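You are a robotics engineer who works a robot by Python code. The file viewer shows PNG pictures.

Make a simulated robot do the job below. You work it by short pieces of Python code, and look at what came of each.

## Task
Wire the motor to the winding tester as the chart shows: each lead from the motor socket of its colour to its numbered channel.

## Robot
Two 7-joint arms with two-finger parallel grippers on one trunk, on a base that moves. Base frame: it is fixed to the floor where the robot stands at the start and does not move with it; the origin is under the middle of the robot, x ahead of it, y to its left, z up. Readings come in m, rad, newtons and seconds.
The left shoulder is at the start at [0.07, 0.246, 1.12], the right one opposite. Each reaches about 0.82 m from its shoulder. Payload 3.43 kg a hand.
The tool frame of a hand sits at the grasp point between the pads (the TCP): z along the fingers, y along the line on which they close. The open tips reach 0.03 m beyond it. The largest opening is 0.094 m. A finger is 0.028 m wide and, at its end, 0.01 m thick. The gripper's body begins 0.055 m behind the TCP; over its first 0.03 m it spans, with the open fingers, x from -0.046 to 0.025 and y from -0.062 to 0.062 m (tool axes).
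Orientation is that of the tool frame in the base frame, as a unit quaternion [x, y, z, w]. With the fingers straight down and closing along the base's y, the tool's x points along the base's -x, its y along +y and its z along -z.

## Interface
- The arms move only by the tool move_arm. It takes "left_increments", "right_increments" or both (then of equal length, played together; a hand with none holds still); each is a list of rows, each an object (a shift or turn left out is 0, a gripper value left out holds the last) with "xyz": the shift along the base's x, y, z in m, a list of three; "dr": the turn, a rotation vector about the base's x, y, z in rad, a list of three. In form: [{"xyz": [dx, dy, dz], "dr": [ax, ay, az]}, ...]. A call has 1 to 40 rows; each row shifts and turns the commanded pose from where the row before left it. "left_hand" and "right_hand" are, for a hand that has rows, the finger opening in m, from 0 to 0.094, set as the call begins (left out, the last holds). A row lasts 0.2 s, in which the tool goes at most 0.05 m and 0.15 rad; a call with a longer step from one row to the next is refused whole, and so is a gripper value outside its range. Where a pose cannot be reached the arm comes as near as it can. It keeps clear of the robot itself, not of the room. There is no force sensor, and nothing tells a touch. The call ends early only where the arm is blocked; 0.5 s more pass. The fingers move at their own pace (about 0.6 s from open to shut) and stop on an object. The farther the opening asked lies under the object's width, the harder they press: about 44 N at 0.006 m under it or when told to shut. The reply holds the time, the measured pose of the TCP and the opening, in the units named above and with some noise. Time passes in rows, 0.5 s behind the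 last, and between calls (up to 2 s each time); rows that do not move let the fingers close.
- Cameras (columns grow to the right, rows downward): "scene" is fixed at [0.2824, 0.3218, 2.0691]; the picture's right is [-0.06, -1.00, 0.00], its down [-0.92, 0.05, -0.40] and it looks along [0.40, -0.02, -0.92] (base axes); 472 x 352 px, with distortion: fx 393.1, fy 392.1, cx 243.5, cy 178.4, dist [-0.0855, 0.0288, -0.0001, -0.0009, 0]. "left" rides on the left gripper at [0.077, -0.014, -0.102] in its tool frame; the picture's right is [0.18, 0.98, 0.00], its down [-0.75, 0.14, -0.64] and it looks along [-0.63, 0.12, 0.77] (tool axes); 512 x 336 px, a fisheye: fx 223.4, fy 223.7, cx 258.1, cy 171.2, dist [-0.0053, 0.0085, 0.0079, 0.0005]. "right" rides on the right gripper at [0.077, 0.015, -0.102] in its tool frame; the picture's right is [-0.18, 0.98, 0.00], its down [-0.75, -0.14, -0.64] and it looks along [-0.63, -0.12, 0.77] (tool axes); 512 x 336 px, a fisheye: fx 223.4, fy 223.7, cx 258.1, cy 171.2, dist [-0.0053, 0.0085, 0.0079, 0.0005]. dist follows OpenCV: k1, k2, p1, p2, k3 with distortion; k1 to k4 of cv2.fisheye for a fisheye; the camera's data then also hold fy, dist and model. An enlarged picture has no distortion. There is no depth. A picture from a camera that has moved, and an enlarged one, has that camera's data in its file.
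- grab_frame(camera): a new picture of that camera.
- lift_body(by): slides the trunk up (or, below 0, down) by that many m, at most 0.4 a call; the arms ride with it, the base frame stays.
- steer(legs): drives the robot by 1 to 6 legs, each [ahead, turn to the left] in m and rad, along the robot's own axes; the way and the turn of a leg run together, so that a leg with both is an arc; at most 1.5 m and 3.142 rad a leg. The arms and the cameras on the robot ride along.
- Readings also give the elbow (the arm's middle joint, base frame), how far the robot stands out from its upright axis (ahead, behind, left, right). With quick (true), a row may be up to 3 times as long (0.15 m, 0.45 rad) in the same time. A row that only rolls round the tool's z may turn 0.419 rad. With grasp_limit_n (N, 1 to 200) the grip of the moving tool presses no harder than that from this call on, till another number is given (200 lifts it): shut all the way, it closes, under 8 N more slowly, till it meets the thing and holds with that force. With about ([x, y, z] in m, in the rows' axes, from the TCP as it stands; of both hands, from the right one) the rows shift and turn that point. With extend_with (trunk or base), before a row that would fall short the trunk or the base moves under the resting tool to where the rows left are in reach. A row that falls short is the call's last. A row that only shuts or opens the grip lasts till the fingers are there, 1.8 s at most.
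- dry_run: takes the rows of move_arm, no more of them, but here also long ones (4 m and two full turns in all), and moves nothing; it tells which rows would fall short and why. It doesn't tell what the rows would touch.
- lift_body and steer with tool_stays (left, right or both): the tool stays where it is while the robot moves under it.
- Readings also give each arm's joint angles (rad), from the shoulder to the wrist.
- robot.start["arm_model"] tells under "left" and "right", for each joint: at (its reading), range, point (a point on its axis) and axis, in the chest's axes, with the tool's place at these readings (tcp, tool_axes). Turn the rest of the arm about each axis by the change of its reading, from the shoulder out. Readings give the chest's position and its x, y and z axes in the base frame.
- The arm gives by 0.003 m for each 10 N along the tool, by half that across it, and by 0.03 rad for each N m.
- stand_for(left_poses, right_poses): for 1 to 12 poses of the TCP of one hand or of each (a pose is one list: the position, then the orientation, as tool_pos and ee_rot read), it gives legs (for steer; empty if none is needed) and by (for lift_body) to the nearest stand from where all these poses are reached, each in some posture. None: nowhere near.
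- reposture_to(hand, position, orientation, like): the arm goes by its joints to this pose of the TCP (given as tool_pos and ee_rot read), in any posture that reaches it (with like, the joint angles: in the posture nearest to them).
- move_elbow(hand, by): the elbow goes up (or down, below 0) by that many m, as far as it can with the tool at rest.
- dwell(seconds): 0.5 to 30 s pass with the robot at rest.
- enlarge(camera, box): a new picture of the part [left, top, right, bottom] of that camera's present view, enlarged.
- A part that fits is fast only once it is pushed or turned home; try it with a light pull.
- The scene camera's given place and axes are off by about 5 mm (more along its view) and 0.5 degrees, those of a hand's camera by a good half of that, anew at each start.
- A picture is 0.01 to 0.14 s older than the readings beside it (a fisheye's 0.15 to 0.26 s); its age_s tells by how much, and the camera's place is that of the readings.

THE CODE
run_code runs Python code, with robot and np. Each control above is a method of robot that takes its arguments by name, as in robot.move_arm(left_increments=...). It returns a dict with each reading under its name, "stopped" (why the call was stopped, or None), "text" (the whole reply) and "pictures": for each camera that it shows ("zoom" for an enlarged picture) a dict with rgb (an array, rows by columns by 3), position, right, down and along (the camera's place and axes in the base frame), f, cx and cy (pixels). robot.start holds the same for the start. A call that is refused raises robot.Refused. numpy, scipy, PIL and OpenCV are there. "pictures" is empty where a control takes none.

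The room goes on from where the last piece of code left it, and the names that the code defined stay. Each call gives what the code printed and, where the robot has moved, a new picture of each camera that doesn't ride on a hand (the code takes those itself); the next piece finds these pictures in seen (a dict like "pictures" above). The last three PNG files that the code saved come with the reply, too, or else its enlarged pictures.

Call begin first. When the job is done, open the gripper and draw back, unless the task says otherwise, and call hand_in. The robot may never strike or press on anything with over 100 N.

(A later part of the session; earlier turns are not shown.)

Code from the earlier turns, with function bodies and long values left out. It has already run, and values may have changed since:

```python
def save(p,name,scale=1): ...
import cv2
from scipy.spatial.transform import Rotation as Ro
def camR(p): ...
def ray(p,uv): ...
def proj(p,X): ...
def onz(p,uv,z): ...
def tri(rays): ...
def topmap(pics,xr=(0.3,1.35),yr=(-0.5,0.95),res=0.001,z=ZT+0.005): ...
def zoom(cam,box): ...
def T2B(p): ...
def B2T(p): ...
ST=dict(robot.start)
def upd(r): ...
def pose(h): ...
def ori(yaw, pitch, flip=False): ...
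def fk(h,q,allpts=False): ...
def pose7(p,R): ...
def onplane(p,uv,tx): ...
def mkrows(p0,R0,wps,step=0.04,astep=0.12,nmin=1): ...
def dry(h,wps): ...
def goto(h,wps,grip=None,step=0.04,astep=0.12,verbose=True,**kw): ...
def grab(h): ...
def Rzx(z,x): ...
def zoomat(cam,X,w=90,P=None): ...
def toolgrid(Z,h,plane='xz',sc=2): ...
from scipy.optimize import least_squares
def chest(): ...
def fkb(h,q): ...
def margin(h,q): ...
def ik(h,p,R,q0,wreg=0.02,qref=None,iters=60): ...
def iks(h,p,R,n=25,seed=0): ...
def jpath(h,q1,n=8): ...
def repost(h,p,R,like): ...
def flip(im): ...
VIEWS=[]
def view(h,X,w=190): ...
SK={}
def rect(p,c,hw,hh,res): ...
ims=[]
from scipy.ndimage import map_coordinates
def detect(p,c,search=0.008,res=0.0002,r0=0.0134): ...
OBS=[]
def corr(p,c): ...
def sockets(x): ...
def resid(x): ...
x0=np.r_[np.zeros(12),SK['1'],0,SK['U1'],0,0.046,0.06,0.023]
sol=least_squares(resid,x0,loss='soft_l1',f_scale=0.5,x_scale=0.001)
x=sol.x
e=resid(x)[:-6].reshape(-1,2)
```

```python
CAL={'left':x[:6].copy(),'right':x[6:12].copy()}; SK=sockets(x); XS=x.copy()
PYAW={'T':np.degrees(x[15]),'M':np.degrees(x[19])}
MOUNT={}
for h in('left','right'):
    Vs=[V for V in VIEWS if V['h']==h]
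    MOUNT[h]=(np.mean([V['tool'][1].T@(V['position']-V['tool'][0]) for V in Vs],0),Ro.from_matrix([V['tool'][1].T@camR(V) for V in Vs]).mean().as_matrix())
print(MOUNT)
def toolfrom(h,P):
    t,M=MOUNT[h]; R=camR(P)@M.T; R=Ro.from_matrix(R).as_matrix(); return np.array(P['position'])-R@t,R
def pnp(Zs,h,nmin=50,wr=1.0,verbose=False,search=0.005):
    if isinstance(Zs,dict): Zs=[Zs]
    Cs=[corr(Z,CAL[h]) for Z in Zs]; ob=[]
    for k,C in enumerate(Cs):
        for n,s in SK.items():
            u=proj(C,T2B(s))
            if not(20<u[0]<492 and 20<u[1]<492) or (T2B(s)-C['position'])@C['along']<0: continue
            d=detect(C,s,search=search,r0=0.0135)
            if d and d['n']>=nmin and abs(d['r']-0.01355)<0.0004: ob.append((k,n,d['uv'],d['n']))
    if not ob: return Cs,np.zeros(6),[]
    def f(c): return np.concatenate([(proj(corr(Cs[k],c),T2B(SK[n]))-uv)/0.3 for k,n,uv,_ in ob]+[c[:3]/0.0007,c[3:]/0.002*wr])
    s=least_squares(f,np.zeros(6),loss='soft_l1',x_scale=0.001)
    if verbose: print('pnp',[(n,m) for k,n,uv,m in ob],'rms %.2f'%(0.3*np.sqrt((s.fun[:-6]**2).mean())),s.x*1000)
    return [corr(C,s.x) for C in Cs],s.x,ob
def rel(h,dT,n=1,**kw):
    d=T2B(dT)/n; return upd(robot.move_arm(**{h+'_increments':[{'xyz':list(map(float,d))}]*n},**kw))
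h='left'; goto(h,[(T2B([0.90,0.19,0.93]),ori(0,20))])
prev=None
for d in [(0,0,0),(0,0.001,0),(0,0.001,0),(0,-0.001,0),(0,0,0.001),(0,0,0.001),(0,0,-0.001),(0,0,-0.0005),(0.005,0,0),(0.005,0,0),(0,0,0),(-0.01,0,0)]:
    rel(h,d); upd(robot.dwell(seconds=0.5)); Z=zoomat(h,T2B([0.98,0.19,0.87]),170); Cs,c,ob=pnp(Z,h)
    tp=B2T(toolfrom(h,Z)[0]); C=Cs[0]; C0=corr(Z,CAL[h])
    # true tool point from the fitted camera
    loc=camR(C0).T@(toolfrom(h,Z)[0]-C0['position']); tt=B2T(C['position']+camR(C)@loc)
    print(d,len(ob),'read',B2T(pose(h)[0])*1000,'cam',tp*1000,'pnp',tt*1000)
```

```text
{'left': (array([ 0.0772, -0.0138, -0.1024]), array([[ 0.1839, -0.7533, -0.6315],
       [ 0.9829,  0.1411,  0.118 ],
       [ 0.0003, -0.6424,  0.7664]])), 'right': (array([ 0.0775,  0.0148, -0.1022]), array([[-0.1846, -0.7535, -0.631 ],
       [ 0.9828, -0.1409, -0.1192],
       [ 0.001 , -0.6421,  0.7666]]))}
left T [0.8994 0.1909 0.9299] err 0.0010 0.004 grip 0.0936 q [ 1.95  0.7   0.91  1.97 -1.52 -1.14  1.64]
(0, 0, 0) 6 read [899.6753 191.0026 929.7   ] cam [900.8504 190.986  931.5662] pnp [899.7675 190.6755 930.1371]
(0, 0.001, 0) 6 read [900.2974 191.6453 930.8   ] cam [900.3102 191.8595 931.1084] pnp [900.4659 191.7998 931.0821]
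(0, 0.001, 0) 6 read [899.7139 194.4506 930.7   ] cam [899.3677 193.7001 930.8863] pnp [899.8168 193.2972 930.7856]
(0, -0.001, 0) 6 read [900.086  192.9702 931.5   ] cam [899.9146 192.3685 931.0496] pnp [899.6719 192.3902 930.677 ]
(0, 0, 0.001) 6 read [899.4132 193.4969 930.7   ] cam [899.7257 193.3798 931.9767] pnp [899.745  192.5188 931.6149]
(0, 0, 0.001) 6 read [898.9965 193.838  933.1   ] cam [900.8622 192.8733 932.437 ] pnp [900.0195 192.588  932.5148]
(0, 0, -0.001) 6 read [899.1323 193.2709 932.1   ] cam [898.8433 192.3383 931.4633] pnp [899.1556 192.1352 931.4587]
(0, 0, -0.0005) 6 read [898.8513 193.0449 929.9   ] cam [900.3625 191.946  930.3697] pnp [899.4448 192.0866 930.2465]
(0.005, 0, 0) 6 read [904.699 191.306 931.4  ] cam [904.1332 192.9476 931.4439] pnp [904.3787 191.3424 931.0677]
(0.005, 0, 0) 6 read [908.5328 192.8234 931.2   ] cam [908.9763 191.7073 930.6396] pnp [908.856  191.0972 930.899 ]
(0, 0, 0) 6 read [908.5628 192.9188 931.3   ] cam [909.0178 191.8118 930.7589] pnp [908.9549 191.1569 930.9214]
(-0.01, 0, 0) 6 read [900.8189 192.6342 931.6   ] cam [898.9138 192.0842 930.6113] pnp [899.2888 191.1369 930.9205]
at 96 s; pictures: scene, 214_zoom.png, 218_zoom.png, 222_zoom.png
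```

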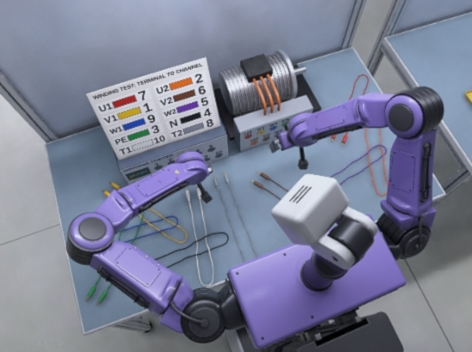

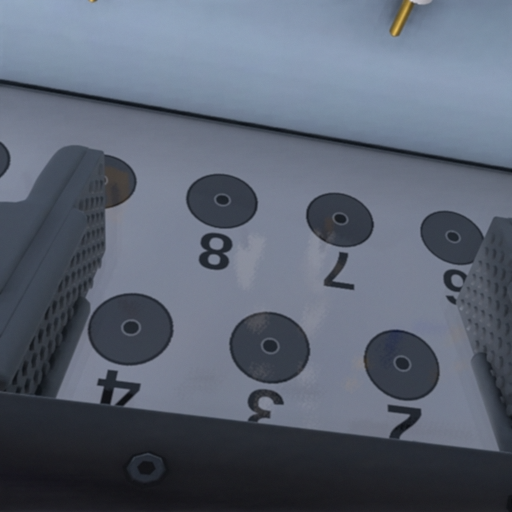

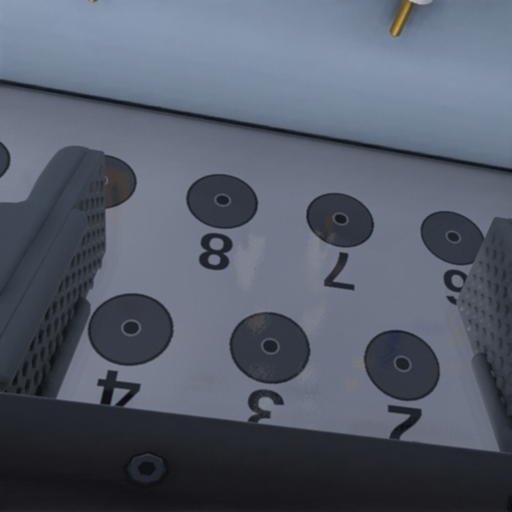

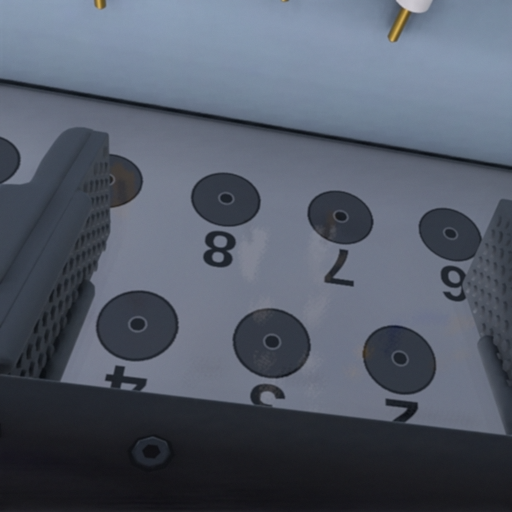

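```python
def avgpose(Z,h):
    # blend camera-derived and read tool pose, return picture with blended camera pose
    p1,R1=toolfrom(h,Z); p2,R2=Z['tool']; p=0.6*p1+0.4*p2; R=Ro.from_matrix([R1,R2]).mean(weights=[0.6,0.4]).as_matrix()
    t,M=MOUNT[h]; q=dict(Z); q['position']=p+R@t; q['right'],q['down'],q['along']=(R@M).T; q['tool']=(p,R); return q
VA=[avgpose(V,V['h']) for V in VIEWS]; NV=len(VA)
def resid2(x):
    sk=sockets(x); d=x[23:].reshape(NV,6)
    cs=[corr(corr(V,x[:6] if V['h']=='left' else x[6:12]),d[k]) for k,V in enumerate(VA)]
    return np.concatenate([(proj(cs[k],T2B(sk[n]))-uv)/0.15 for k,n,uv,r in OBS]+[x[:3]/0.003,x[6:9]/0.003,x[3:6]/0.008,x[9:12]/0.008,(d/np.r_[[0.0005]*3,[0.002]*3]).ravel()])
s2=least_squares(resid2,np.r_[XS,np.zeros(6*NV)],loss='soft_l1',f_scale=2,x_scale=0.001); x=s2.x
sd=np.sqrt(np.diag(np.linalg.inv(s2.jac.T@s2.jac)))
print(x[:12]*1000,'\n',sd[:12]*1000,'\n',x[12:23]*1000,'\n',sd[12:23]*1000); print('rms',0.15*s2.fun[:2*len(OBS)].std(), x[23:].reshape(NV,6).std(0)*1000)
CAL={'left':x[:6].copy(),'right':x[6:12].copy()}; SK=sockets(x); XS=x[:23].copy(); PYAW={'T':np.degrees(x[15]),'M':np.degrees(x[19])}; print(PYAW)
def shot(h,X,w=80):
    Z=zoomat(h,X,w); Z['tool']=pose(h); Z['h']=h; Z=avgpose(Z,h); return corr(Z,CAL[h])
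def topview(P,c,hw=0.06,z=0.80,res=0.00015,grid=0.01):
    xs=c[0]-np.arange(-hw,hw,res); ys=c[1]-np.arange(-hw,hw,res); X,Y=np.meshgrid(xs,ys,indexing='ij')
    G=T2B(np.stack([X,Y,np.full_like(X,z)],-1)); uv=proj(P,G).astype(np.float32)
    im=cv2.remap(P['rgb'],uv[...,0],uv[...,1],cv2.INTER_CUBIC); im[((G-P['position'])@P['along'])<0]=0
    ov=im.copy()
    for x_ in np.arange(np.ceil((c[0]-hw)/grid)*grid,c[0]+hw,grid):
        r_=int(round((c[0]+hw-x_)/res)); cv2.line(ov,(0,r_),(im.shape[1],r_),(255,255,255),1); cv2.putText(im,'%.2f'%x_,(2,r_-2),0,0.45,(0,0,0),1); cv2.putText(ov,'%.2f'%x_,(2,r_-2),0,0.45,(0,0,0),1)
    for y_ in np.arange(np.ceil((c[1]-hw)/grid)*grid,c[1]+hw,grid):
        c_=int(round((c[1]+hw-y_)/res)); cv2.line(ov,(c_,0),(c_,im.shape[0]),(255,255,255),1); cv2.putText(im,'%.2f'%y_,(c_+2,14),0,0.45,(0,0,0),1); cv2.putText(ov,'%.2f'%y_,(c_+2,14),0,0.45,(0,0,0),1)
    return cv2.addWeighted(im,0.7,ov,0.3,0)
PV=[]
for p,yaw,pit in [([0.885,0.105,0.90],0,0),([0.90,0.15,0.89],-60,10),([0.87,0.105,0.88],0,25)]:
    if yaw==-60: goto('right',[(T2B([0.85,-0.25,0.98]),ori(0,20))])
    if not PV: goto('right',[(T2B([0.85,-0.25,0.98]),ori(0,20))])
    goto('left',[(T2B(p),ori(yaw,pit))]); upd(robot.dwell(seconds=0.5)); PV.append(shot('left',T2B([0.90,0.104,0.80]),110))
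save(np.hstack([flip(P) for P in PV]),'a.png'); save(topview(PV[0],(0.9,0.104)),'b.png')
```

```text
[-0.2866 -0.2295 -1.4315 -2.648  -1.7334  4.9777 -0.6539 -1.8317  0.7074  1.0867 -3.7594 -4.4938] 
 [0.9731 0.9172 1.0987 1.1995 2.5523 1.5114 0.9517 0.8985 1.0348 1.2381 2.5854 1.5228] 
 [977.7378 286.29   904.9327  -2.1566 978.6561 -32.7124 906.4804  -0.4708  45.701   59.6645  22.8922] 
 [0.9317 0.8215 0.9471 2.8676 0.8343 0.8063 0.9388 2.8935 0.1365 0.1829 0.0765]
rms 0.03339504622344526 [0.3443 0.2902 0.3377 0.8245 0.919  0.5191]
{'T': np.float64(-0.1235624349862063), 'M': np.float64(-0.02697479901834152)}
right T [ 0.8492 -0.2484  0.9797] err 0.0018 0.005 grip 0.0939 q [ 2.74  0.49  0.04  2.24 -1.22 -0.47  1.13]
left T [0.8845 0.105  0.9007] err 0.0009 0.008 grip 0.0936 q [ 1.79  0.38  1.02  1.63 -1.01 -1.31  1.51]
right T [ 0.8494 -0.2484  0.98  ] err 0.0017 0.004 grip 0.0939 q [ 2.74  0.5   0.04  2.24 -1.22 -0.47  1.12]
left T [0.9011 0.1516 0.89  ] err 0.0019 0.008 grip 0.0936 q [ 1.63  0.66  1.18  1.72 -1.23 -1.22  0.33]
left T [0.8693 0.104  0.88  ] err 0.0012 0.009 grip 0.0936 q [ 1.68  0.49  1.06  1.96 -1.78 -1.31  2.04]
at 107 s; pictures: scene, a.png, b.png
```

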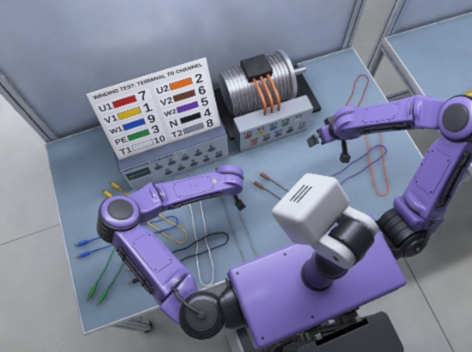

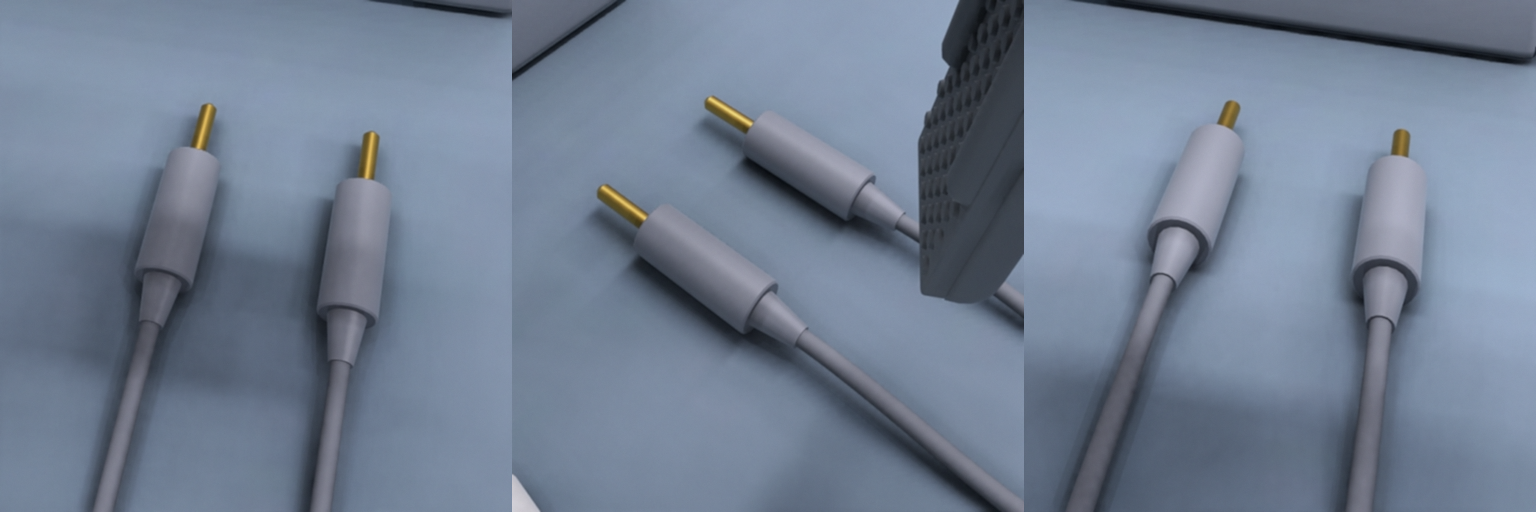

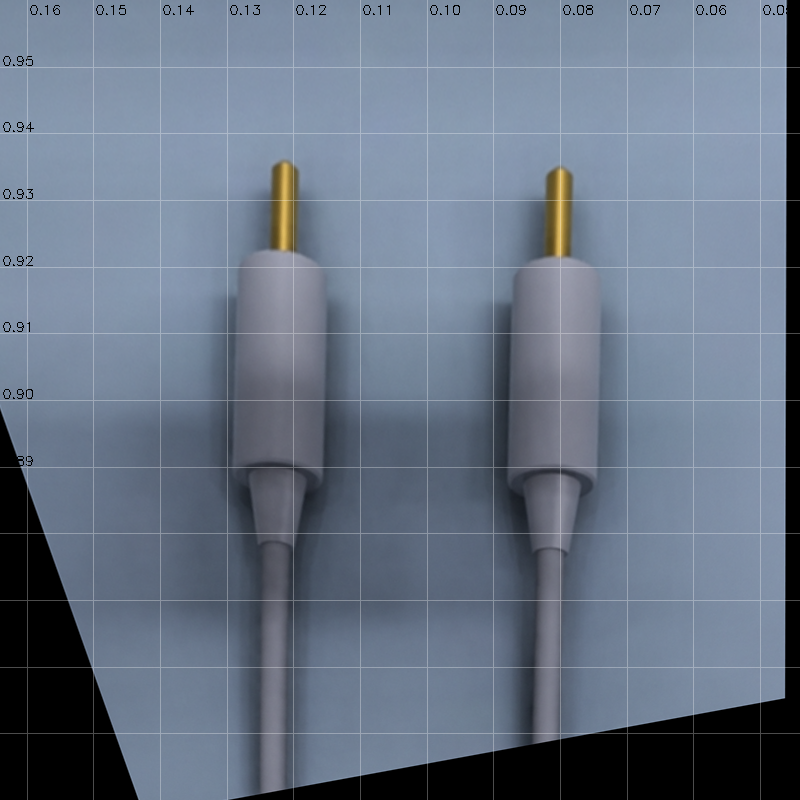

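```python
def resid3(x): return np.r_[resid2(x),(x[20:23]-[0.046,0.06,0.023])/0.00001,(x[14]-x[18])/0.0003,(x[12]-x[16])/0.001,(x[15]-x[19])/0.002]
s2=least_squares(resid3,s2.x,x_scale=0.001); x=s2.x
print(x[:12]*1000,'\n',x[12:23]*1000)
# redo pictures' correction
def uncorr(P,c):
    q=dict(P); R=camR(P)@Ro.from_rotvec(c[3:6]).as_matrix().T; q['position']=P['position']-R@c[:3]; q['right'],q['down'],q['along']=R.T; return q
PV=[corr(uncorr(P,CAL['left']),x[:6]) for P in PV]
CAL={'left':x[:6].copy(),'right':x[6:12].copy()}; SK=sockets(x); XS=x[:23].copy(); PYAW={'T':np.degrees(x[15]),'M':np.degrees(x[19])}; print(PYAW)
DIM=np.array([0.00675,0.032,0.002,0.016,0.0044,0.0028,0.011,0.0006])  # rb,lb,rp,lp,cone r0,r1,len,edge round
def udir(yaw,el): return T2B([np.cos(el)*np.cos(yaw),np.cos(el)*np.sin(yaw),np.sin(el)])
def plugpts(P,F,u,D=None,parts='spatrc'):
    rb,lb,rp,lp,c0,c1,lc,rd=DIM if D is None else D
    v=P['position']-F; t=v-u*(v@u); dist=np.linalg.norm(t); t/=dist; s=np.cross(u,t)
    pts=[];tan=[];lab=[]
    def side(ss,r0,r1,l):
        for sg in(1,-1):
            for k,a in enumerate(ss):
                r=r0+(r1-r0)*k/(len(ss)-1); ph=np.arcsin(r/dist)
                pts.append(F+u*a+r*(sg*np.cos(ph)*s+np.sin(ph)*t)); tan.append(u*(ss[-1]-ss[0])+sg*s*(r1-r0)); lab.append(l)
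    def arc(a,r,angs,l):
        for an in np.radians(angs):
            pts.append(F+u*a+r*(np.cos(an)*t+np.sin(an)*s)); tan.append(-np.sin(an)*t+np.cos(an)*s); lab.append(l)
    if 's' in parts: side(np.linspace(-lb+0.003,-0.003,8),rb,rb,'s')
    if 'p' in parts: side(np.linspace(lp-0.0055,lp-0.0015,5),rp,rp,'p')
    if 'a' in parts: arc(-rd,rb,[-70,-60,-50,-40,-30,30,40,50,60,70],'a')
    if 't' in parts: arc(lp-0.0009,rp,[-50,-40,-30,30,40,50],'t')
    if 'r' in parts: arc(-lb+rd,rb-0.0002,[-60,-45,-30,-15,0,15,30,45,60],'r')
    if 'c' in parts: side(np.linspace(-lb-lc*0.5,-lb-lc*0.9,4),c0+(c1-c0)*0.5,c0+(c1-c0)*0.9,'c')
    return np.array(pts),np.array(tan),lab
def edges(P,pts,tan,rng):
    if 'f32' not in P: P['f32']=cv2.GaussianBlur(np.sqrt(P['rgb'].astype(np.float32)+4)*16,(0,0),0.8)
    g=P['f32']; uv=proj(P,pts); tt=proj(P,pts+tan/np.linalg.norm(tan,axis=1,keepdims=True)*1e-4)-uv; tt/=np.linalg.norm(tt,axis=1,keepdims=True); n=np.c_[-tt[:,1],tt[:,0]]
    ss=np.arange(-rng-1,rng+1.01,0.25); pr=0
    for o in(-1,0,1):
        q=uv[:,None]+n[:,None]*ss[None,:,None]+tt[:,None]*o
        pr=pr+np.stack([map_coordinates(g[...,c],[q[...,1],q[...,0]],order=1,mode='nearest') for c in range(3)],-1)/3
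    d=np.linalg.norm(pr[:,8:]-pr[:,:-8],axis=-1)/2; s2_=ss[4:-4]
    k=(d*np.exp(-(s2_/rng)**2/2)).argmax(1); st=d[np.arange(len(k)),k]
    ok=(st>2.0)&(k>0)&(k<len(s2_)-1)&(uv.min(1)>3)&(uv.max(1)<508)
    return uv+n*s2_[k][:,None],n,ok
def drawplug(P,F,u,parts='spatrc',sc=2,extra=[]):
    im=cv2.resize(P['rgb'],None,fx=sc,fy=sc,interpolation=cv2.INTER_CUBIC); pts,_,_=plugpts(P,F,u,parts=parts)
    for q in (proj(P,pts)+0.5)*sc-0.5: cv2.circle(im,(int(round(q[0])),int(round(q[1]))),1,(255,0,255),-1)
    for X in extra:
        q=(proj(P,X)+0.5)*sc-0.5; cv2.drawMarker(im,(int(round(q[0])),int(round(q[1]))),(0,255,255),cv2.MARKER_CROSS,12,1)
    return flip(im)
print(B2T(tri([ray(PV[0],(511-208,511-106)),ray(PV[1],(511-91,511-189)),ray(PV[2],(511-208,511-104))])[0]))
print(B2T(tri([ray(PV[0],(511-371,511-135)),ray(PV[1],(511-198,511-101)),ray(PV[2],(511-378,511-133))])[0]))
```

```text
[-0.5809  0.1572 -2.9848 -3.3738 -1.0503  4.9824 -0.8289 -2.9407 -0.6356  0.3253 -4.0713 -3.8383] 
 [978.1043 286.7459 905.511   -2.1119 978.5908 -32.1789 905.5969  -1.4952  45.9919  60.0032  23.0039]
{'T': np.float64(-0.12100148926199268), 'M': np.float64(-0.08567149491756472)}
[0.9307 0.1206 0.8086]
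[0.9298 0.0806 0.8083]
at 107 s; pictures: none, as the robot has not moved
```

```python
th=np.r_[0.914,0.1208,0.8085,-0.02,0, 0.913,0.0808,0.8085,-0.02,0, DIM[[0,1,2,3,4,5]], np.zeros(18)]
def unpack(th):
    D=DIM.copy(); D[:6]=th[10:16]
    return [(T2B(th[5*i:5*i+3]),udir(*th[5*i+3:5*i+5])) for i in(0,1)],D,[corr(P,th[16+6*k:22+6*k]) for k,P in enumerate(PV)]
for rng in(8,6,4,3,2,2):
    pl_,D,Cs=unpack(th); M=[[edges(C,*plugpts(C,F,u,D)[:2],rng) for F,u in pl_] for C in Cs]
    def f(th):
        pl_,D,Cs=unpack(th); out=[]
        for k,C in enumerate(Cs):
            for j,(F,u) in enumerate(pl_):
                q,n,ok=M[k][j]; out.append((((proj(C,plugpts(C,F,u,D)[0])-q)*n).sum(1)*ok)/0.4)
        return np.concatenate(out+[(th[16:].reshape(3,6)/np.r_[[0.0004]*3,[0.0012]*3]).ravel()])
    s=least_squares(f,th,loss='soft_l1',x_scale=0.001); th=s.x
print(th[:10],th[10:16]*1000,'rms',0.4*s.fun.std())
pl_,D,Cs=unpack(th); DIM=D
save(np.hstack([drawplug(C,*pl_[0])[100:800,200:900] for C in Cs]),'a.png')
# table height from the panel's foot line
for V in (VIEWS[0],VIEWS[11]):
    h=V['h']; C=pnp(avgpose(V,h),h)[0][0]; c=np.array([0.978,0.19 if h=='left' else -0.13,0.80]); im,G,uv=rect(C,c,0.03,0.01,0.0002); print(np.round(im.mean((1,2))[20:70]).astype(int), 0.81-0.0002*im.mean((1,2)).argmin())
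```

```text
[ 0.9165  0.1209  0.807  -0.0248  0.0045  0.9157  0.0808  0.8068 -0.0231  0.0072] [ 6.4955 32.0632  1.9    15.6232  4.5588  1.3754] rms 0.5183473758880289
[ 88  85  82  78  75  71  68  66  64  63  61  58  54  49  44  38  33  29  27  27  31  37  45  55  66  77  88  98 106 113 117 120 122 124 125 125 126 127 127
 128 129 129 130 130 131 131 132 132 133 133] 0.8024
[ 72  70  68  66  63  60  58  56  54  53  51  48  44  40  35  32  31  34  40  48  58  70  81  91 100 106 110 113 115 116 116 117 117 117 118 118 119 120 120
 121 121 121 122 122 123 123 124 124 125 125] 0.8028000000000001
at 107 s; pictures: none, as the robot has not moved
```

```python
save(np.hstack([drawplug(C,*pl_[0])[120:720,150:650] for C in Cs]),'a.png')
```

```text
at 107 s; pictures: a.png
```

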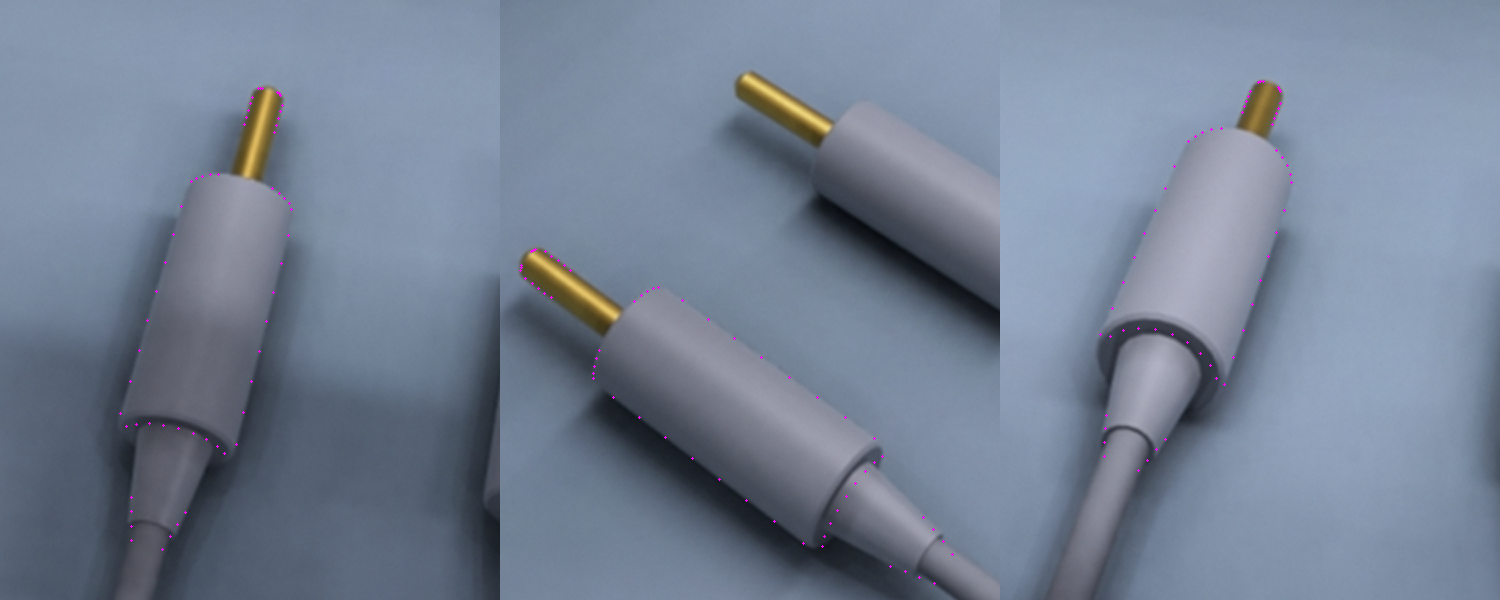

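```python
DIM=np.array([0.0065,0.030,0.002,0.016,0.0042,0.0026,0.010,0.0004])
th=np.r_[0.9155,0.1209,0.8083,-0.025,0, 0.9147,0.0808,0.8083,-0.023,0, DIM[:6], np.zeros(18)]
for rng in(5,4,3,3,2,2):
    pl_,D,Cs=unpack(th); M=[[edges(C,*plugpts(C,F,u,D)[:2],rng) for F,u in pl_] for C in Cs]
    s=least_squares(f,th,loss='soft_l1',x_scale=0.001); th=s.x
print(th[:10],th[10:16]*1000,'rms',0.4*s.fun.std())
pl_,D,Cs=unpack(th); DIM=D
save(np.hstack([drawplug(C,*pl_[0])[120:720,150:650] for C in Cs]),'a.png')
```

```text
[ 0.916   0.1208  0.8076 -0.0246  0.0028  0.915   0.0808  0.8076 -0.0242  0.0041] [ 6.475  30.4677  1.8936 15.8065  4.2102  2.4101] rms 0.2985300322956826
at 107 s; pictures: a.png
```

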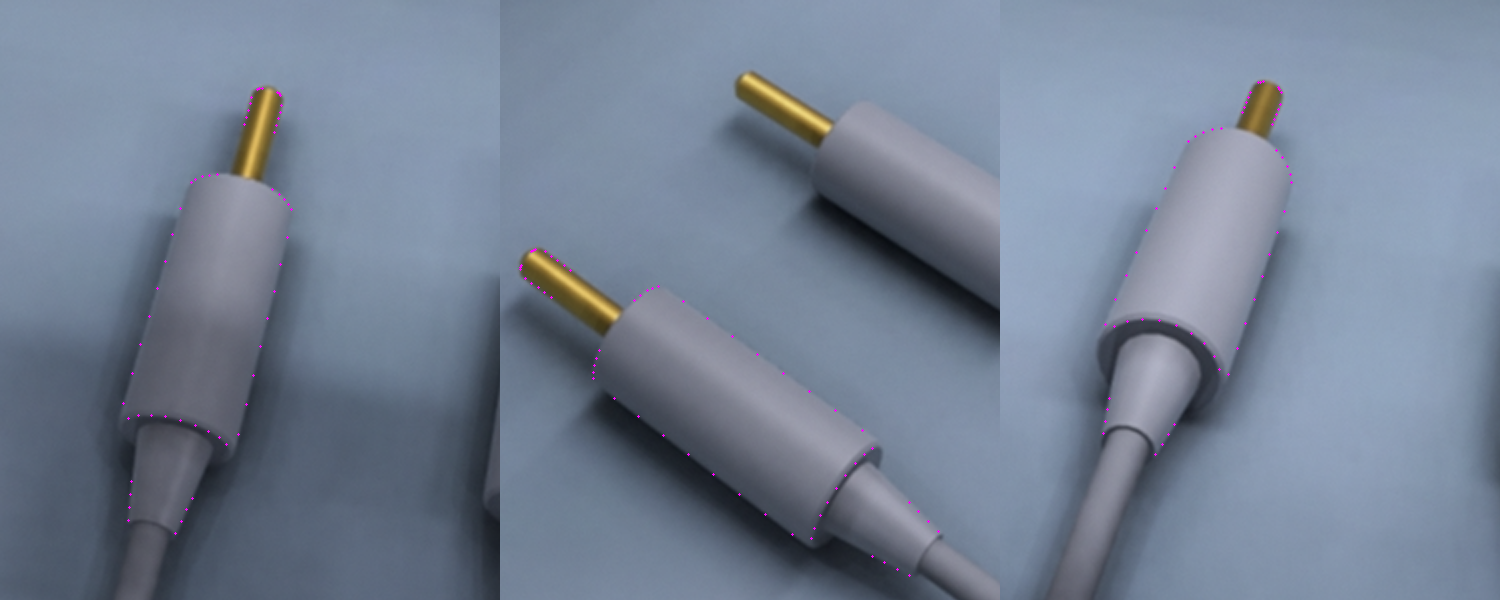

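```python
ZT=0.801; ZP=0.8076
goto('left',[(T2B([0.85,0.2,0.96]),ori(0,10)),(T2B([0.78,0.36,0.96]),ori(0,0))])
A=shot('left',T2B([0.68,0.27,0.803]),110); B=shot('left',T2B([0.83,0.40,0.803]),150)
goto('right',[(T2B([0.85,-0.42,0.96]),ori(0,0))])
C=shot('right',T2B([0.80,-0.45,0.803]),110)
save(flip(A),'a.png',2); save(flip(B),'b.png',2); save(flip(C),'c.png',2)
```

```text
left T [0.7794 0.36   0.9581] err 0.0020 0.007 grip 0.0936 q [ 2.06  1.44  0.93  2.22 -1.09 -1.7   1.27]
right T [ 0.8482 -0.4202  0.9622] err 0.0029 0.009 grip 0.0939 q [ 2.68  0.92 -0.05  1.78 -0.7  -1.11  0.47]
at 111 s; pictures: scene, a.png, b.png, c.png
```

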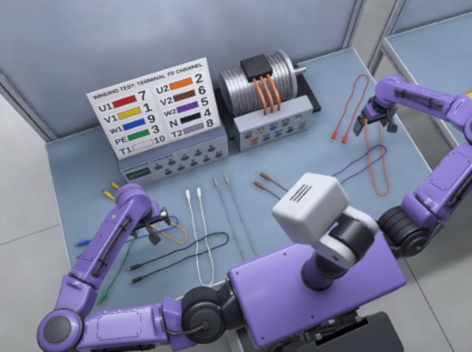

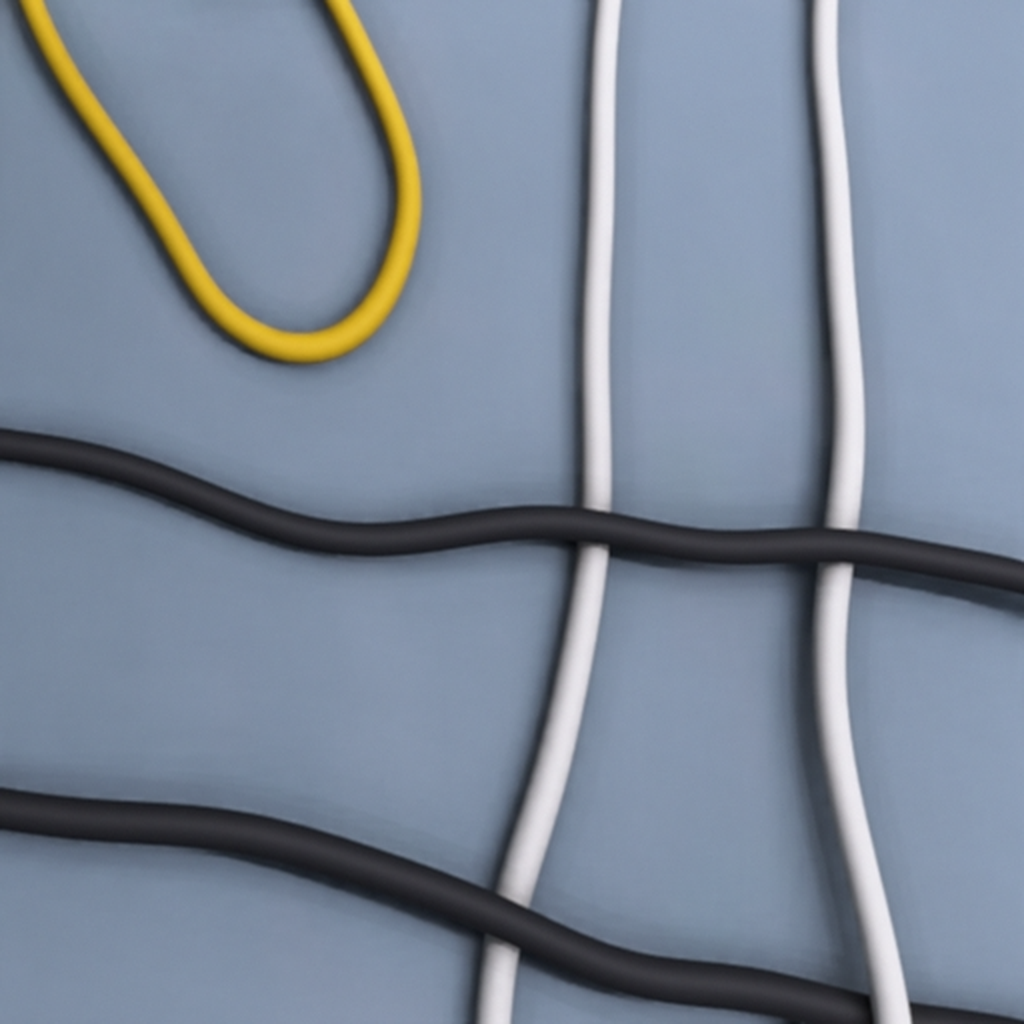

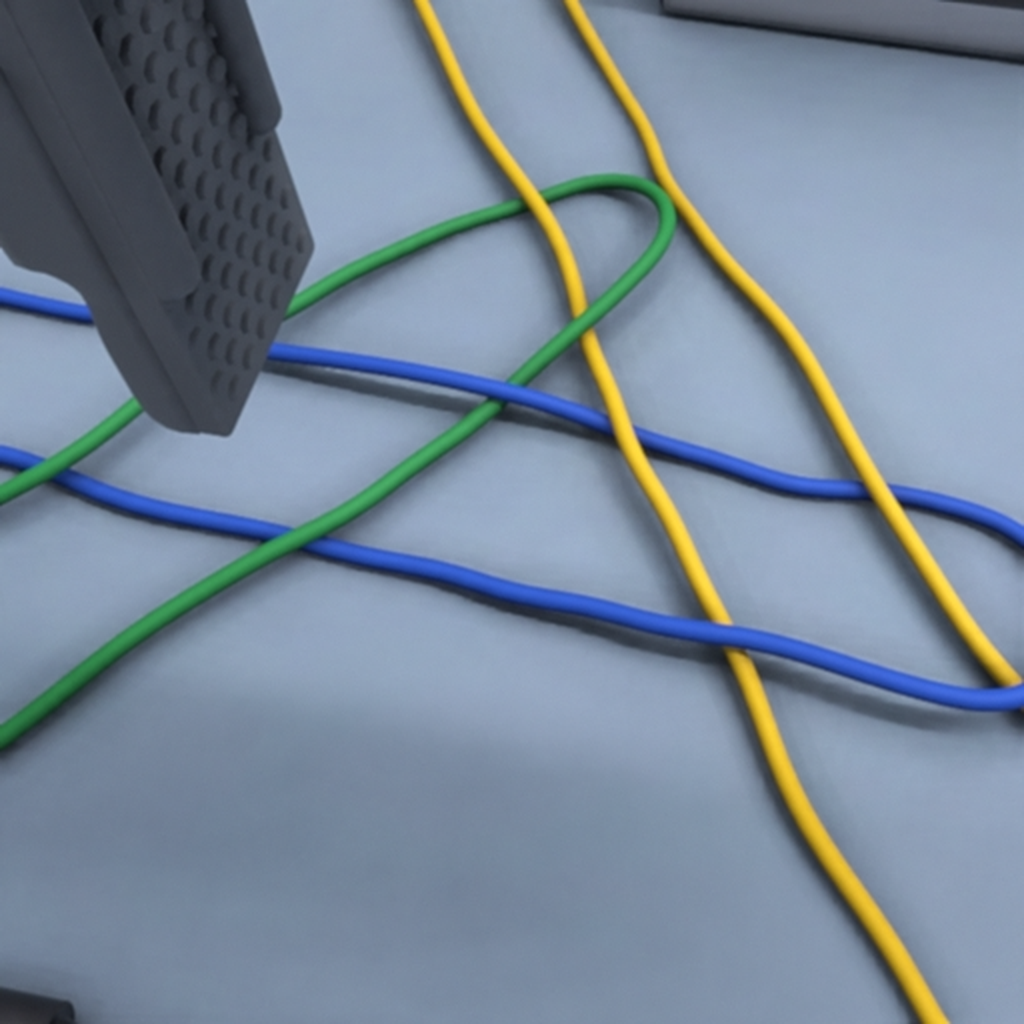

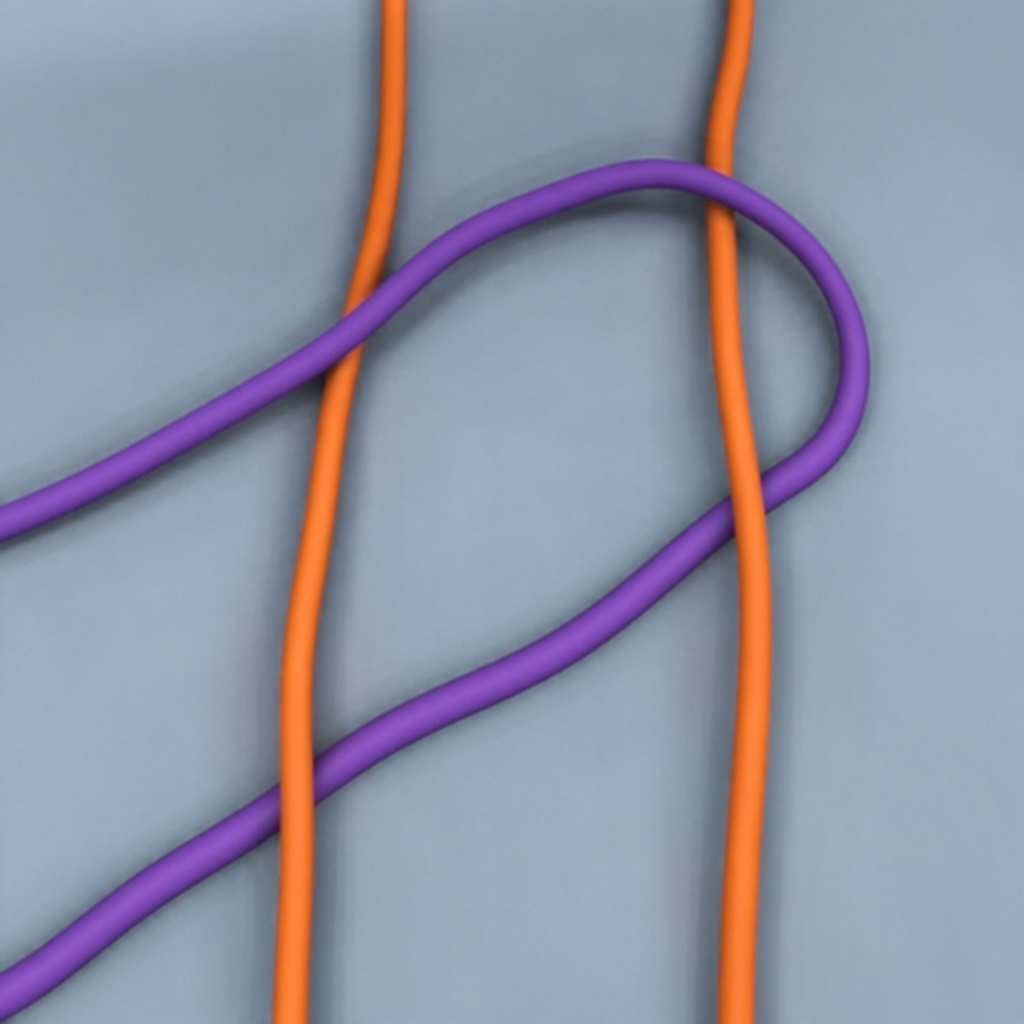

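```python
ims=[]
for h in('left','right'):
    upd(robot.move_arm(**{h+'_increments':[{'xyz':[0,0,0]}]*3,h+'_hand':0.032})); upd(robot.dwell(seconds=0.5))
    p,R=pose(h); Z=shot(h,p+R@[0,0,0.02],110); p,R=Z['tool']; w=ST[h+'_grip_width']; print(w)
    ex=[p+R@[sx*0.014,sy*w/2,z] for sx in(1,-1) for sy in(1,-1) for z in(0.03,0.02)]+[p+R@[0.014,sy*(w/2+0.01),0.03] for sy in (1,-1)]
    im=cv2.resize(Z['rgb'],None,fx=2,fy=2,interpolation=cv2.INTER_CUBIC)
    for X in ex:
        q=(proj(Z,X)+0.5)*2-0.5; cv2.drawMarker(im,(int(round(q[0])),int(round(q[1]))),(255,0,0),cv2.MARKER_CROSS,10,1)
    save(flip(im),h+'.png')
```

```text
0.0317
0.0314
at 114 s; pictures: scene, left.png, right.png
```

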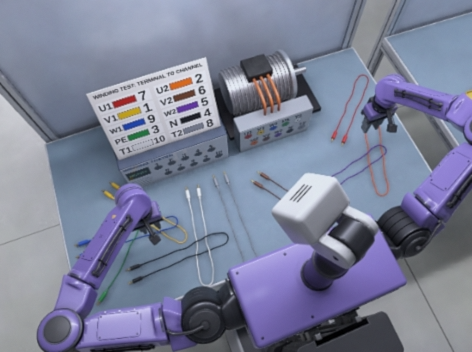

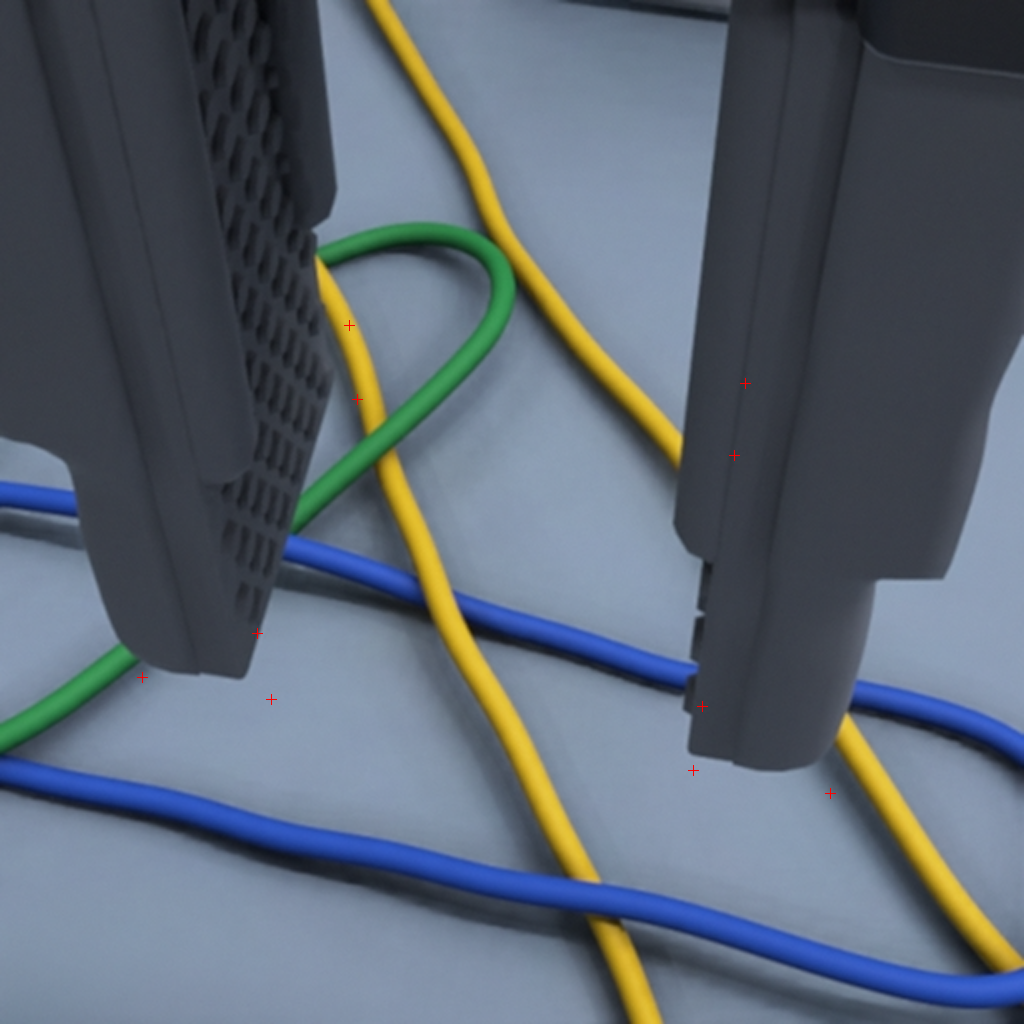

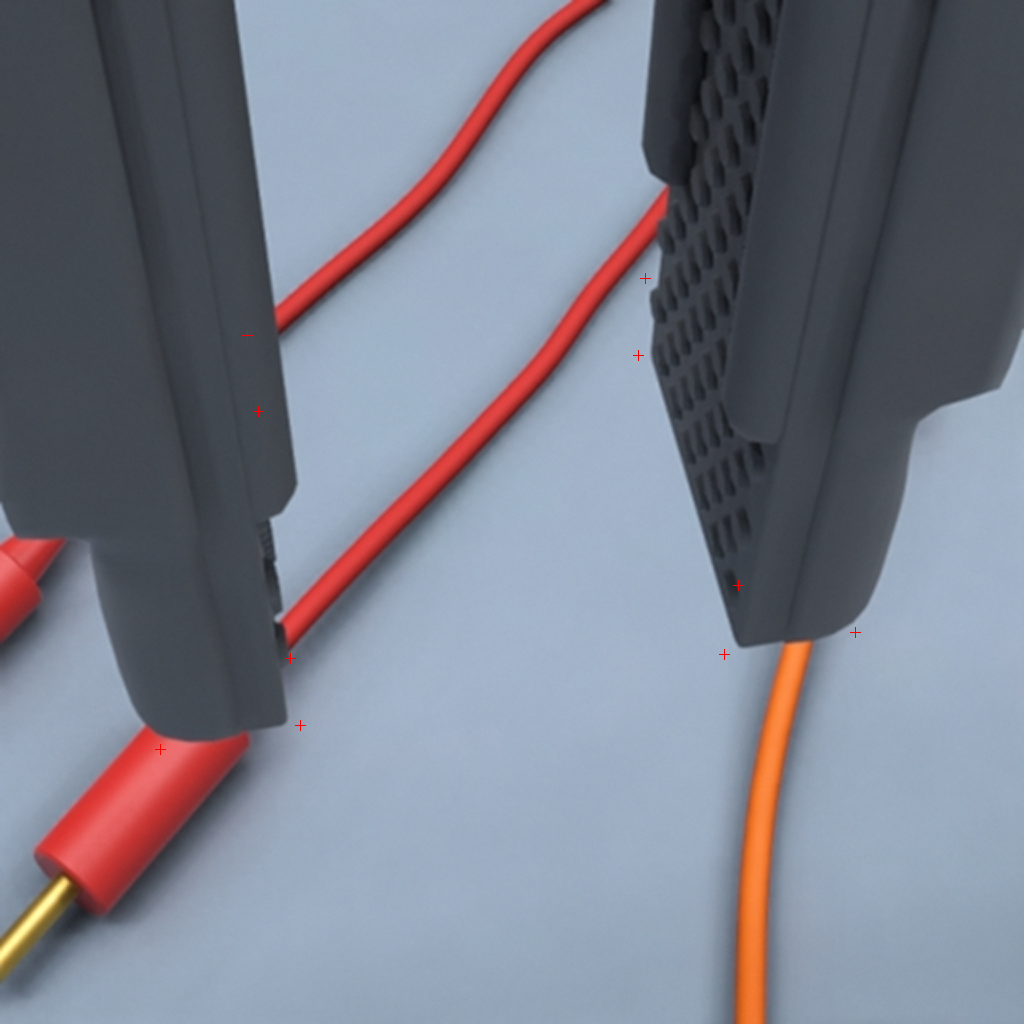

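```python
FO=[]
for h,pp in (('left',[((245,678),1,1),((689,754),1,-1),((331,378),-1,1)]),('right',[((287,722),1,1),((740,646),1,-1),((652,352),-1,-1)])):
    p,R=pose(h); Z=zoomat(h,p+R@[0,0,0.02],110); Z['tool']=pose(h); Z=avgpose(Z,h)
    for (a,b),sx,sy in pp: FO.append((h,Z,np.array([511-((a+.5)/2-.5),511-((b+.5)/2-.5)]),sx,sy,0.0316))
def resid4(x):
    out=[resid3(x[:-3])]; xc,zc,dl=x[-3:]
    for h,Z,uv,sx,sy,w in FO:
        p,R=Z['tool']; out.append((proj(corr(Z,x[:6] if h=='left' else x[6:12]),p+R@[sx*xc,sy*(w/2+dl),zc])-uv)/1.5)
    out.append((x[-3:]-[0.0138,0.030,0.001])/0.0005); return np.concatenate(out)
s4=least_squares(resid4,np.r_[s2.x,0.014,0.03,0.001],x_scale=0.001); x=s4.x
print(x[:12]*1000,'\n',x[12:23]*1000,x[-3:]*1000,s4.fun[-15:], s4.cost,s2.cost)
PV=[corr(uncorr(P,CAL['left']),x[:6]) for P in PV]
CAL={'left':x[:6].copy(),'right':x[6:12].copy()}; SK=sockets(x); XS=x[:23].copy()
for rng in(5,4,3,2,2):
    pl_,D,Cs=unpack(th); M=[[edges(C,*plugpts(C,F,u,D)[:2],rng) for F,u in pl_] for C in Cs]
    s=least_squares(f,th,loss='soft_l1',x_scale=0.001); th=s.x
print(th[:10],th[10:16]*1000,'rms',0.4*s.fun.std())
for V in (VIEWS[0],VIEWS[11]):
    h=V['h']; C=pnp(avgpose(V,h),h)[0][0]; c=np.array([XS[12],0.19 if h=='left' else -0.13,0.80]); im,G,uv=rect(C,c,0.03,0.01,0.0002); print(0.81-0.0002*im.mean((1,2)).argmin())
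```

```text
[-1.6122 -0.9023 -3.2491 -3.3468 -0.5538  4.6321 -0.7731 -3.1821 -0.3833  0.2951 -3.627  -4.1005] 
 [977.5456 285.7289 904.881   -1.4698 978.6404 -32.0116 905.1937  -0.9712  45.9924  60.003   23.004 ] [13.9147 29.7527  0.9492] [ 0.2237 -0.0904 -0.0938  0.3932 -0.5178 -1.368   0.2245 -0.1411 -0.0539 -0.2343 -0.0504  0.9551  0.2294 -0.4946 -0.1017] 36.21902374107159 31.744930375264982
[ 0.9156  0.12    0.8062 -0.0238  0.0029  0.9147  0.0799  0.8061 -0.0237  0.0029] [ 6.5005 30.5796  1.8982 15.8707  4.2464  2.4254] rms 0.2815626460344901
0.8016000000000001
0.803
at 114 s; pictures: 258_zoom.png, 260_zoom.png
```

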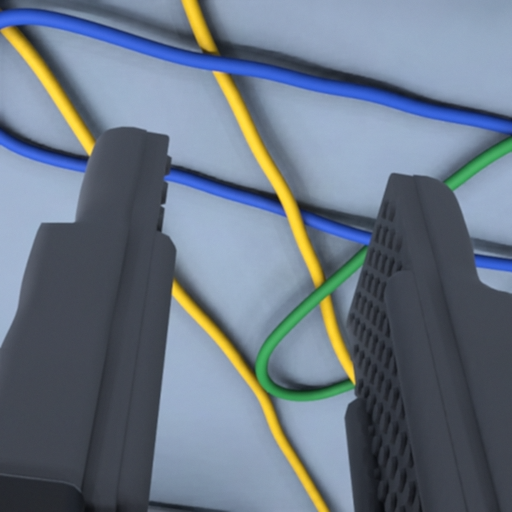

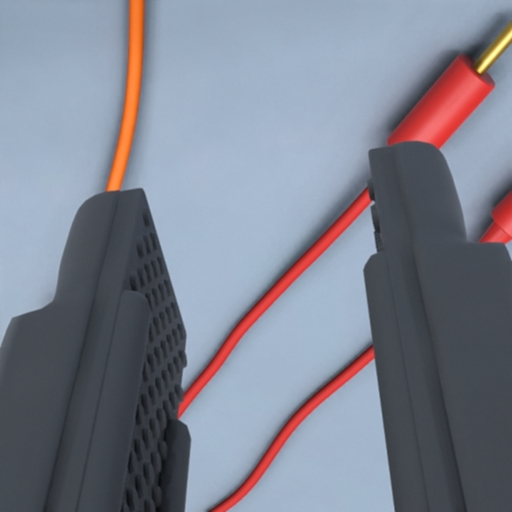

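```python
ZT=0.800; ZP=0.8065; DIM[:6]=th[10:16]; PITCH=21
def est(h):
    P=grab(h); P['tool']=pose(h); return avgpose(P,h)['tool']
def go(h,wps,grip=None,step=0.03,astep=0.12,verbose=False,settle=True,**kw):
    p0,R0=est(h); rows=mkrows(p0,R0,wps,step,astep); ok=True
    for i in range(0,len(rows),40):
        a={h+'_increments':rows[i:i+40]}; a.update(kw)
        if grip is not None: a[h+'_hand']=grip
        r=upd(robot.move_arm(**a))
        if r['stopped']: print('STOPPED',r['stopped']); ok=False; break
    if settle: upd(robot.dwell(seconds=0.5))
    p,R=pose(h); ep=np.linalg.norm(p-wps[-1][0]); er=np.linalg.norm(Ro.from_matrix(R@wps[-1][1].T).as_rotvec())
    bad=ep>0.005 or er>0.03
    if verbose or bad: print(h,'T',B2T(p),'err %.4f %.3f'%(ep,er),'grip',ST[h+'_grip_width'],'q',np.round(ST[h+'_joint angles'],2))
    if bad or not ok: raise RuntimeError('move fell short: '+r['text'][:300])
    return r
def setgrip(h,w,n=3,**kw):
    r=upd(robot.move_arm(**{h+'_increments':[{'xyz':[0,0,0]}]*n,h+'_hand':w},**kw)); return ST[h+'_grip_width']
def fit_table(P,F,yaw,rngs=(14,10,6,4,3,2),parts='spatrc',zs=0.0006,els=0.01):
    t=np.r_[F[0],F[1],ZP,np.radians(yaw),0.]
    for rng in rngs:
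        q,n,ok=edges(P,*plugpts(P,T2B(t[:3]),udir(*t[3:]),parts=parts)[:2],rng)
        def f(t): return np.r_[((proj(P,plugpts(P,T2B(t[:3]),udir(*t[3:]),parts=parts)[0])-q)*n).sum(1)*ok/max(0.5,rng/4),(t[2]-ZP)/zs,t[4]/els]
        s=least_squares(f,t,loss='cauchy',x_scale=0.001); t=s.x
    inl=(np.abs(s.fun[:-2])<1.5)&ok
    return t,inl.mean()
def search_table(P,F,yaw,r=0.008,ya=12,zs=0.0006,els=0.01):
    # coarse search on edge strength, then fit
    edges(P,*plugpts(P,T2B([F[0],F[1],ZP]),udir(np.radians(yaw),0))[:2],2)
    g=cv2.GaussianBlur(P['f32'],(0,0),1.5); gx=cv2.Sobel(g,-1,1,0)/8; gy=cv2.Sobel(g,-1,0,1)/8; best=[]
    ds=np.arange(-r,r+1e-6,0.0005); DX,DY=[a.ravel() for a in np.meshgrid(ds,ds)]; off=T2B(np.c_[DX,DY,0*DX])
    for y in np.arange(yaw-ya,yaw+ya+.1,2):
        pts,tan,lab=plugpts(P,T2B([F[0],F[1],ZP]),udir(np.radians(y),0)); uv0=proj(P,pts); tt=proj(P,pts+tan/np.linalg.norm(tan,axis=1,keepdims=True)*1e-4)-uv0; tt/=np.linalg.norm(tt,axis=1,keepdims=True)
        uv=np.clip(np.round(proj(P,pts[None]+off[:,None])).astype(int),0,511)
        sc=np.minimum(np.linalg.norm(gx[uv[...,1],uv[...,0]]*(-tt[:,1:2])+gy[uv[...,1],uv[...,0]]*tt[:,0:1],axis=-1),6).mean(1)
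        k=sc.argmax(); best.append((sc[k],F[0]+DX[k],F[1]+DY[k],y))
    b=max(best); return fit_table(P,b[1:3],b[3],rngs=(5,4,3,2,2),zs=zs,els=els)
def grasp_pose(F,yaw,pitch=None,back=0.029,clear=0.0004):
    pitch=PITCH if pitch is None else pitch
    R=ori(yaw,pitch); u=udir(np.radians(yaw),0); c=T2B([F[0],F[1],ZT+clear])-u*back
    return c-R@[0.014,0,0.03],R
UP=np.array([0,0,1.])
def crop(im,P,X,hw=260,sc=2):
    c=1023-((proj(P,X)+.5)*sc-.5); c=np.clip(c,hw,1024-hw).astype(int); return im[c[1]-hw:c[1]+hw,c[0]-hw:c[0]+hw]
def look_plug(h,F,yaw,name='a.png',w=110,r=0.008,ya=12,**kw):
    P=shot(h,T2B([F[0],F[1],ZP])-0.012*udir(np.radians(yaw),0),w); t,q=search_table(P,F,yaw,r,ya,**kw)
    print('plug',t[:3],'yaw %.1f el %.1f inl %.2f'%(np.degrees(t[3]),np.degrees(t[4]),q))
    if name: save(drawplug(P,T2B(t[:3]),udir(*t[3:])),name)
    return t,q,P
F=(0.9147,0.08); yaw=-1.4; p,R=grasp_pose(F,yaw)
print(dry('right',[(T2B([0.85,-0.2,0.96]),ori(0,PITCH)),(p+0.08*UP,R),(p,R)]))
go('right',[(T2B([0.85,-0.2,0.96]),ori(0,PITCH)),(p+0.1*UP,R),(p+0.025*UP,R)],grip=0.032,verbose=True)
t,q,P=look_plug('right',F,yaw)
```

```text
every row is in reach
right T [0.8896 0.0788 0.8583] err 0.0024 0.008 grip 0.0314 q [ 1.97 -0.21  0.68  1.54 -1.25 -0.8   1.92]
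plug [0.9148 0.0798 0.8073] yaw -1.2 el 0.3 inl 0.93
at 119 s; pictures: scene, a.png
```

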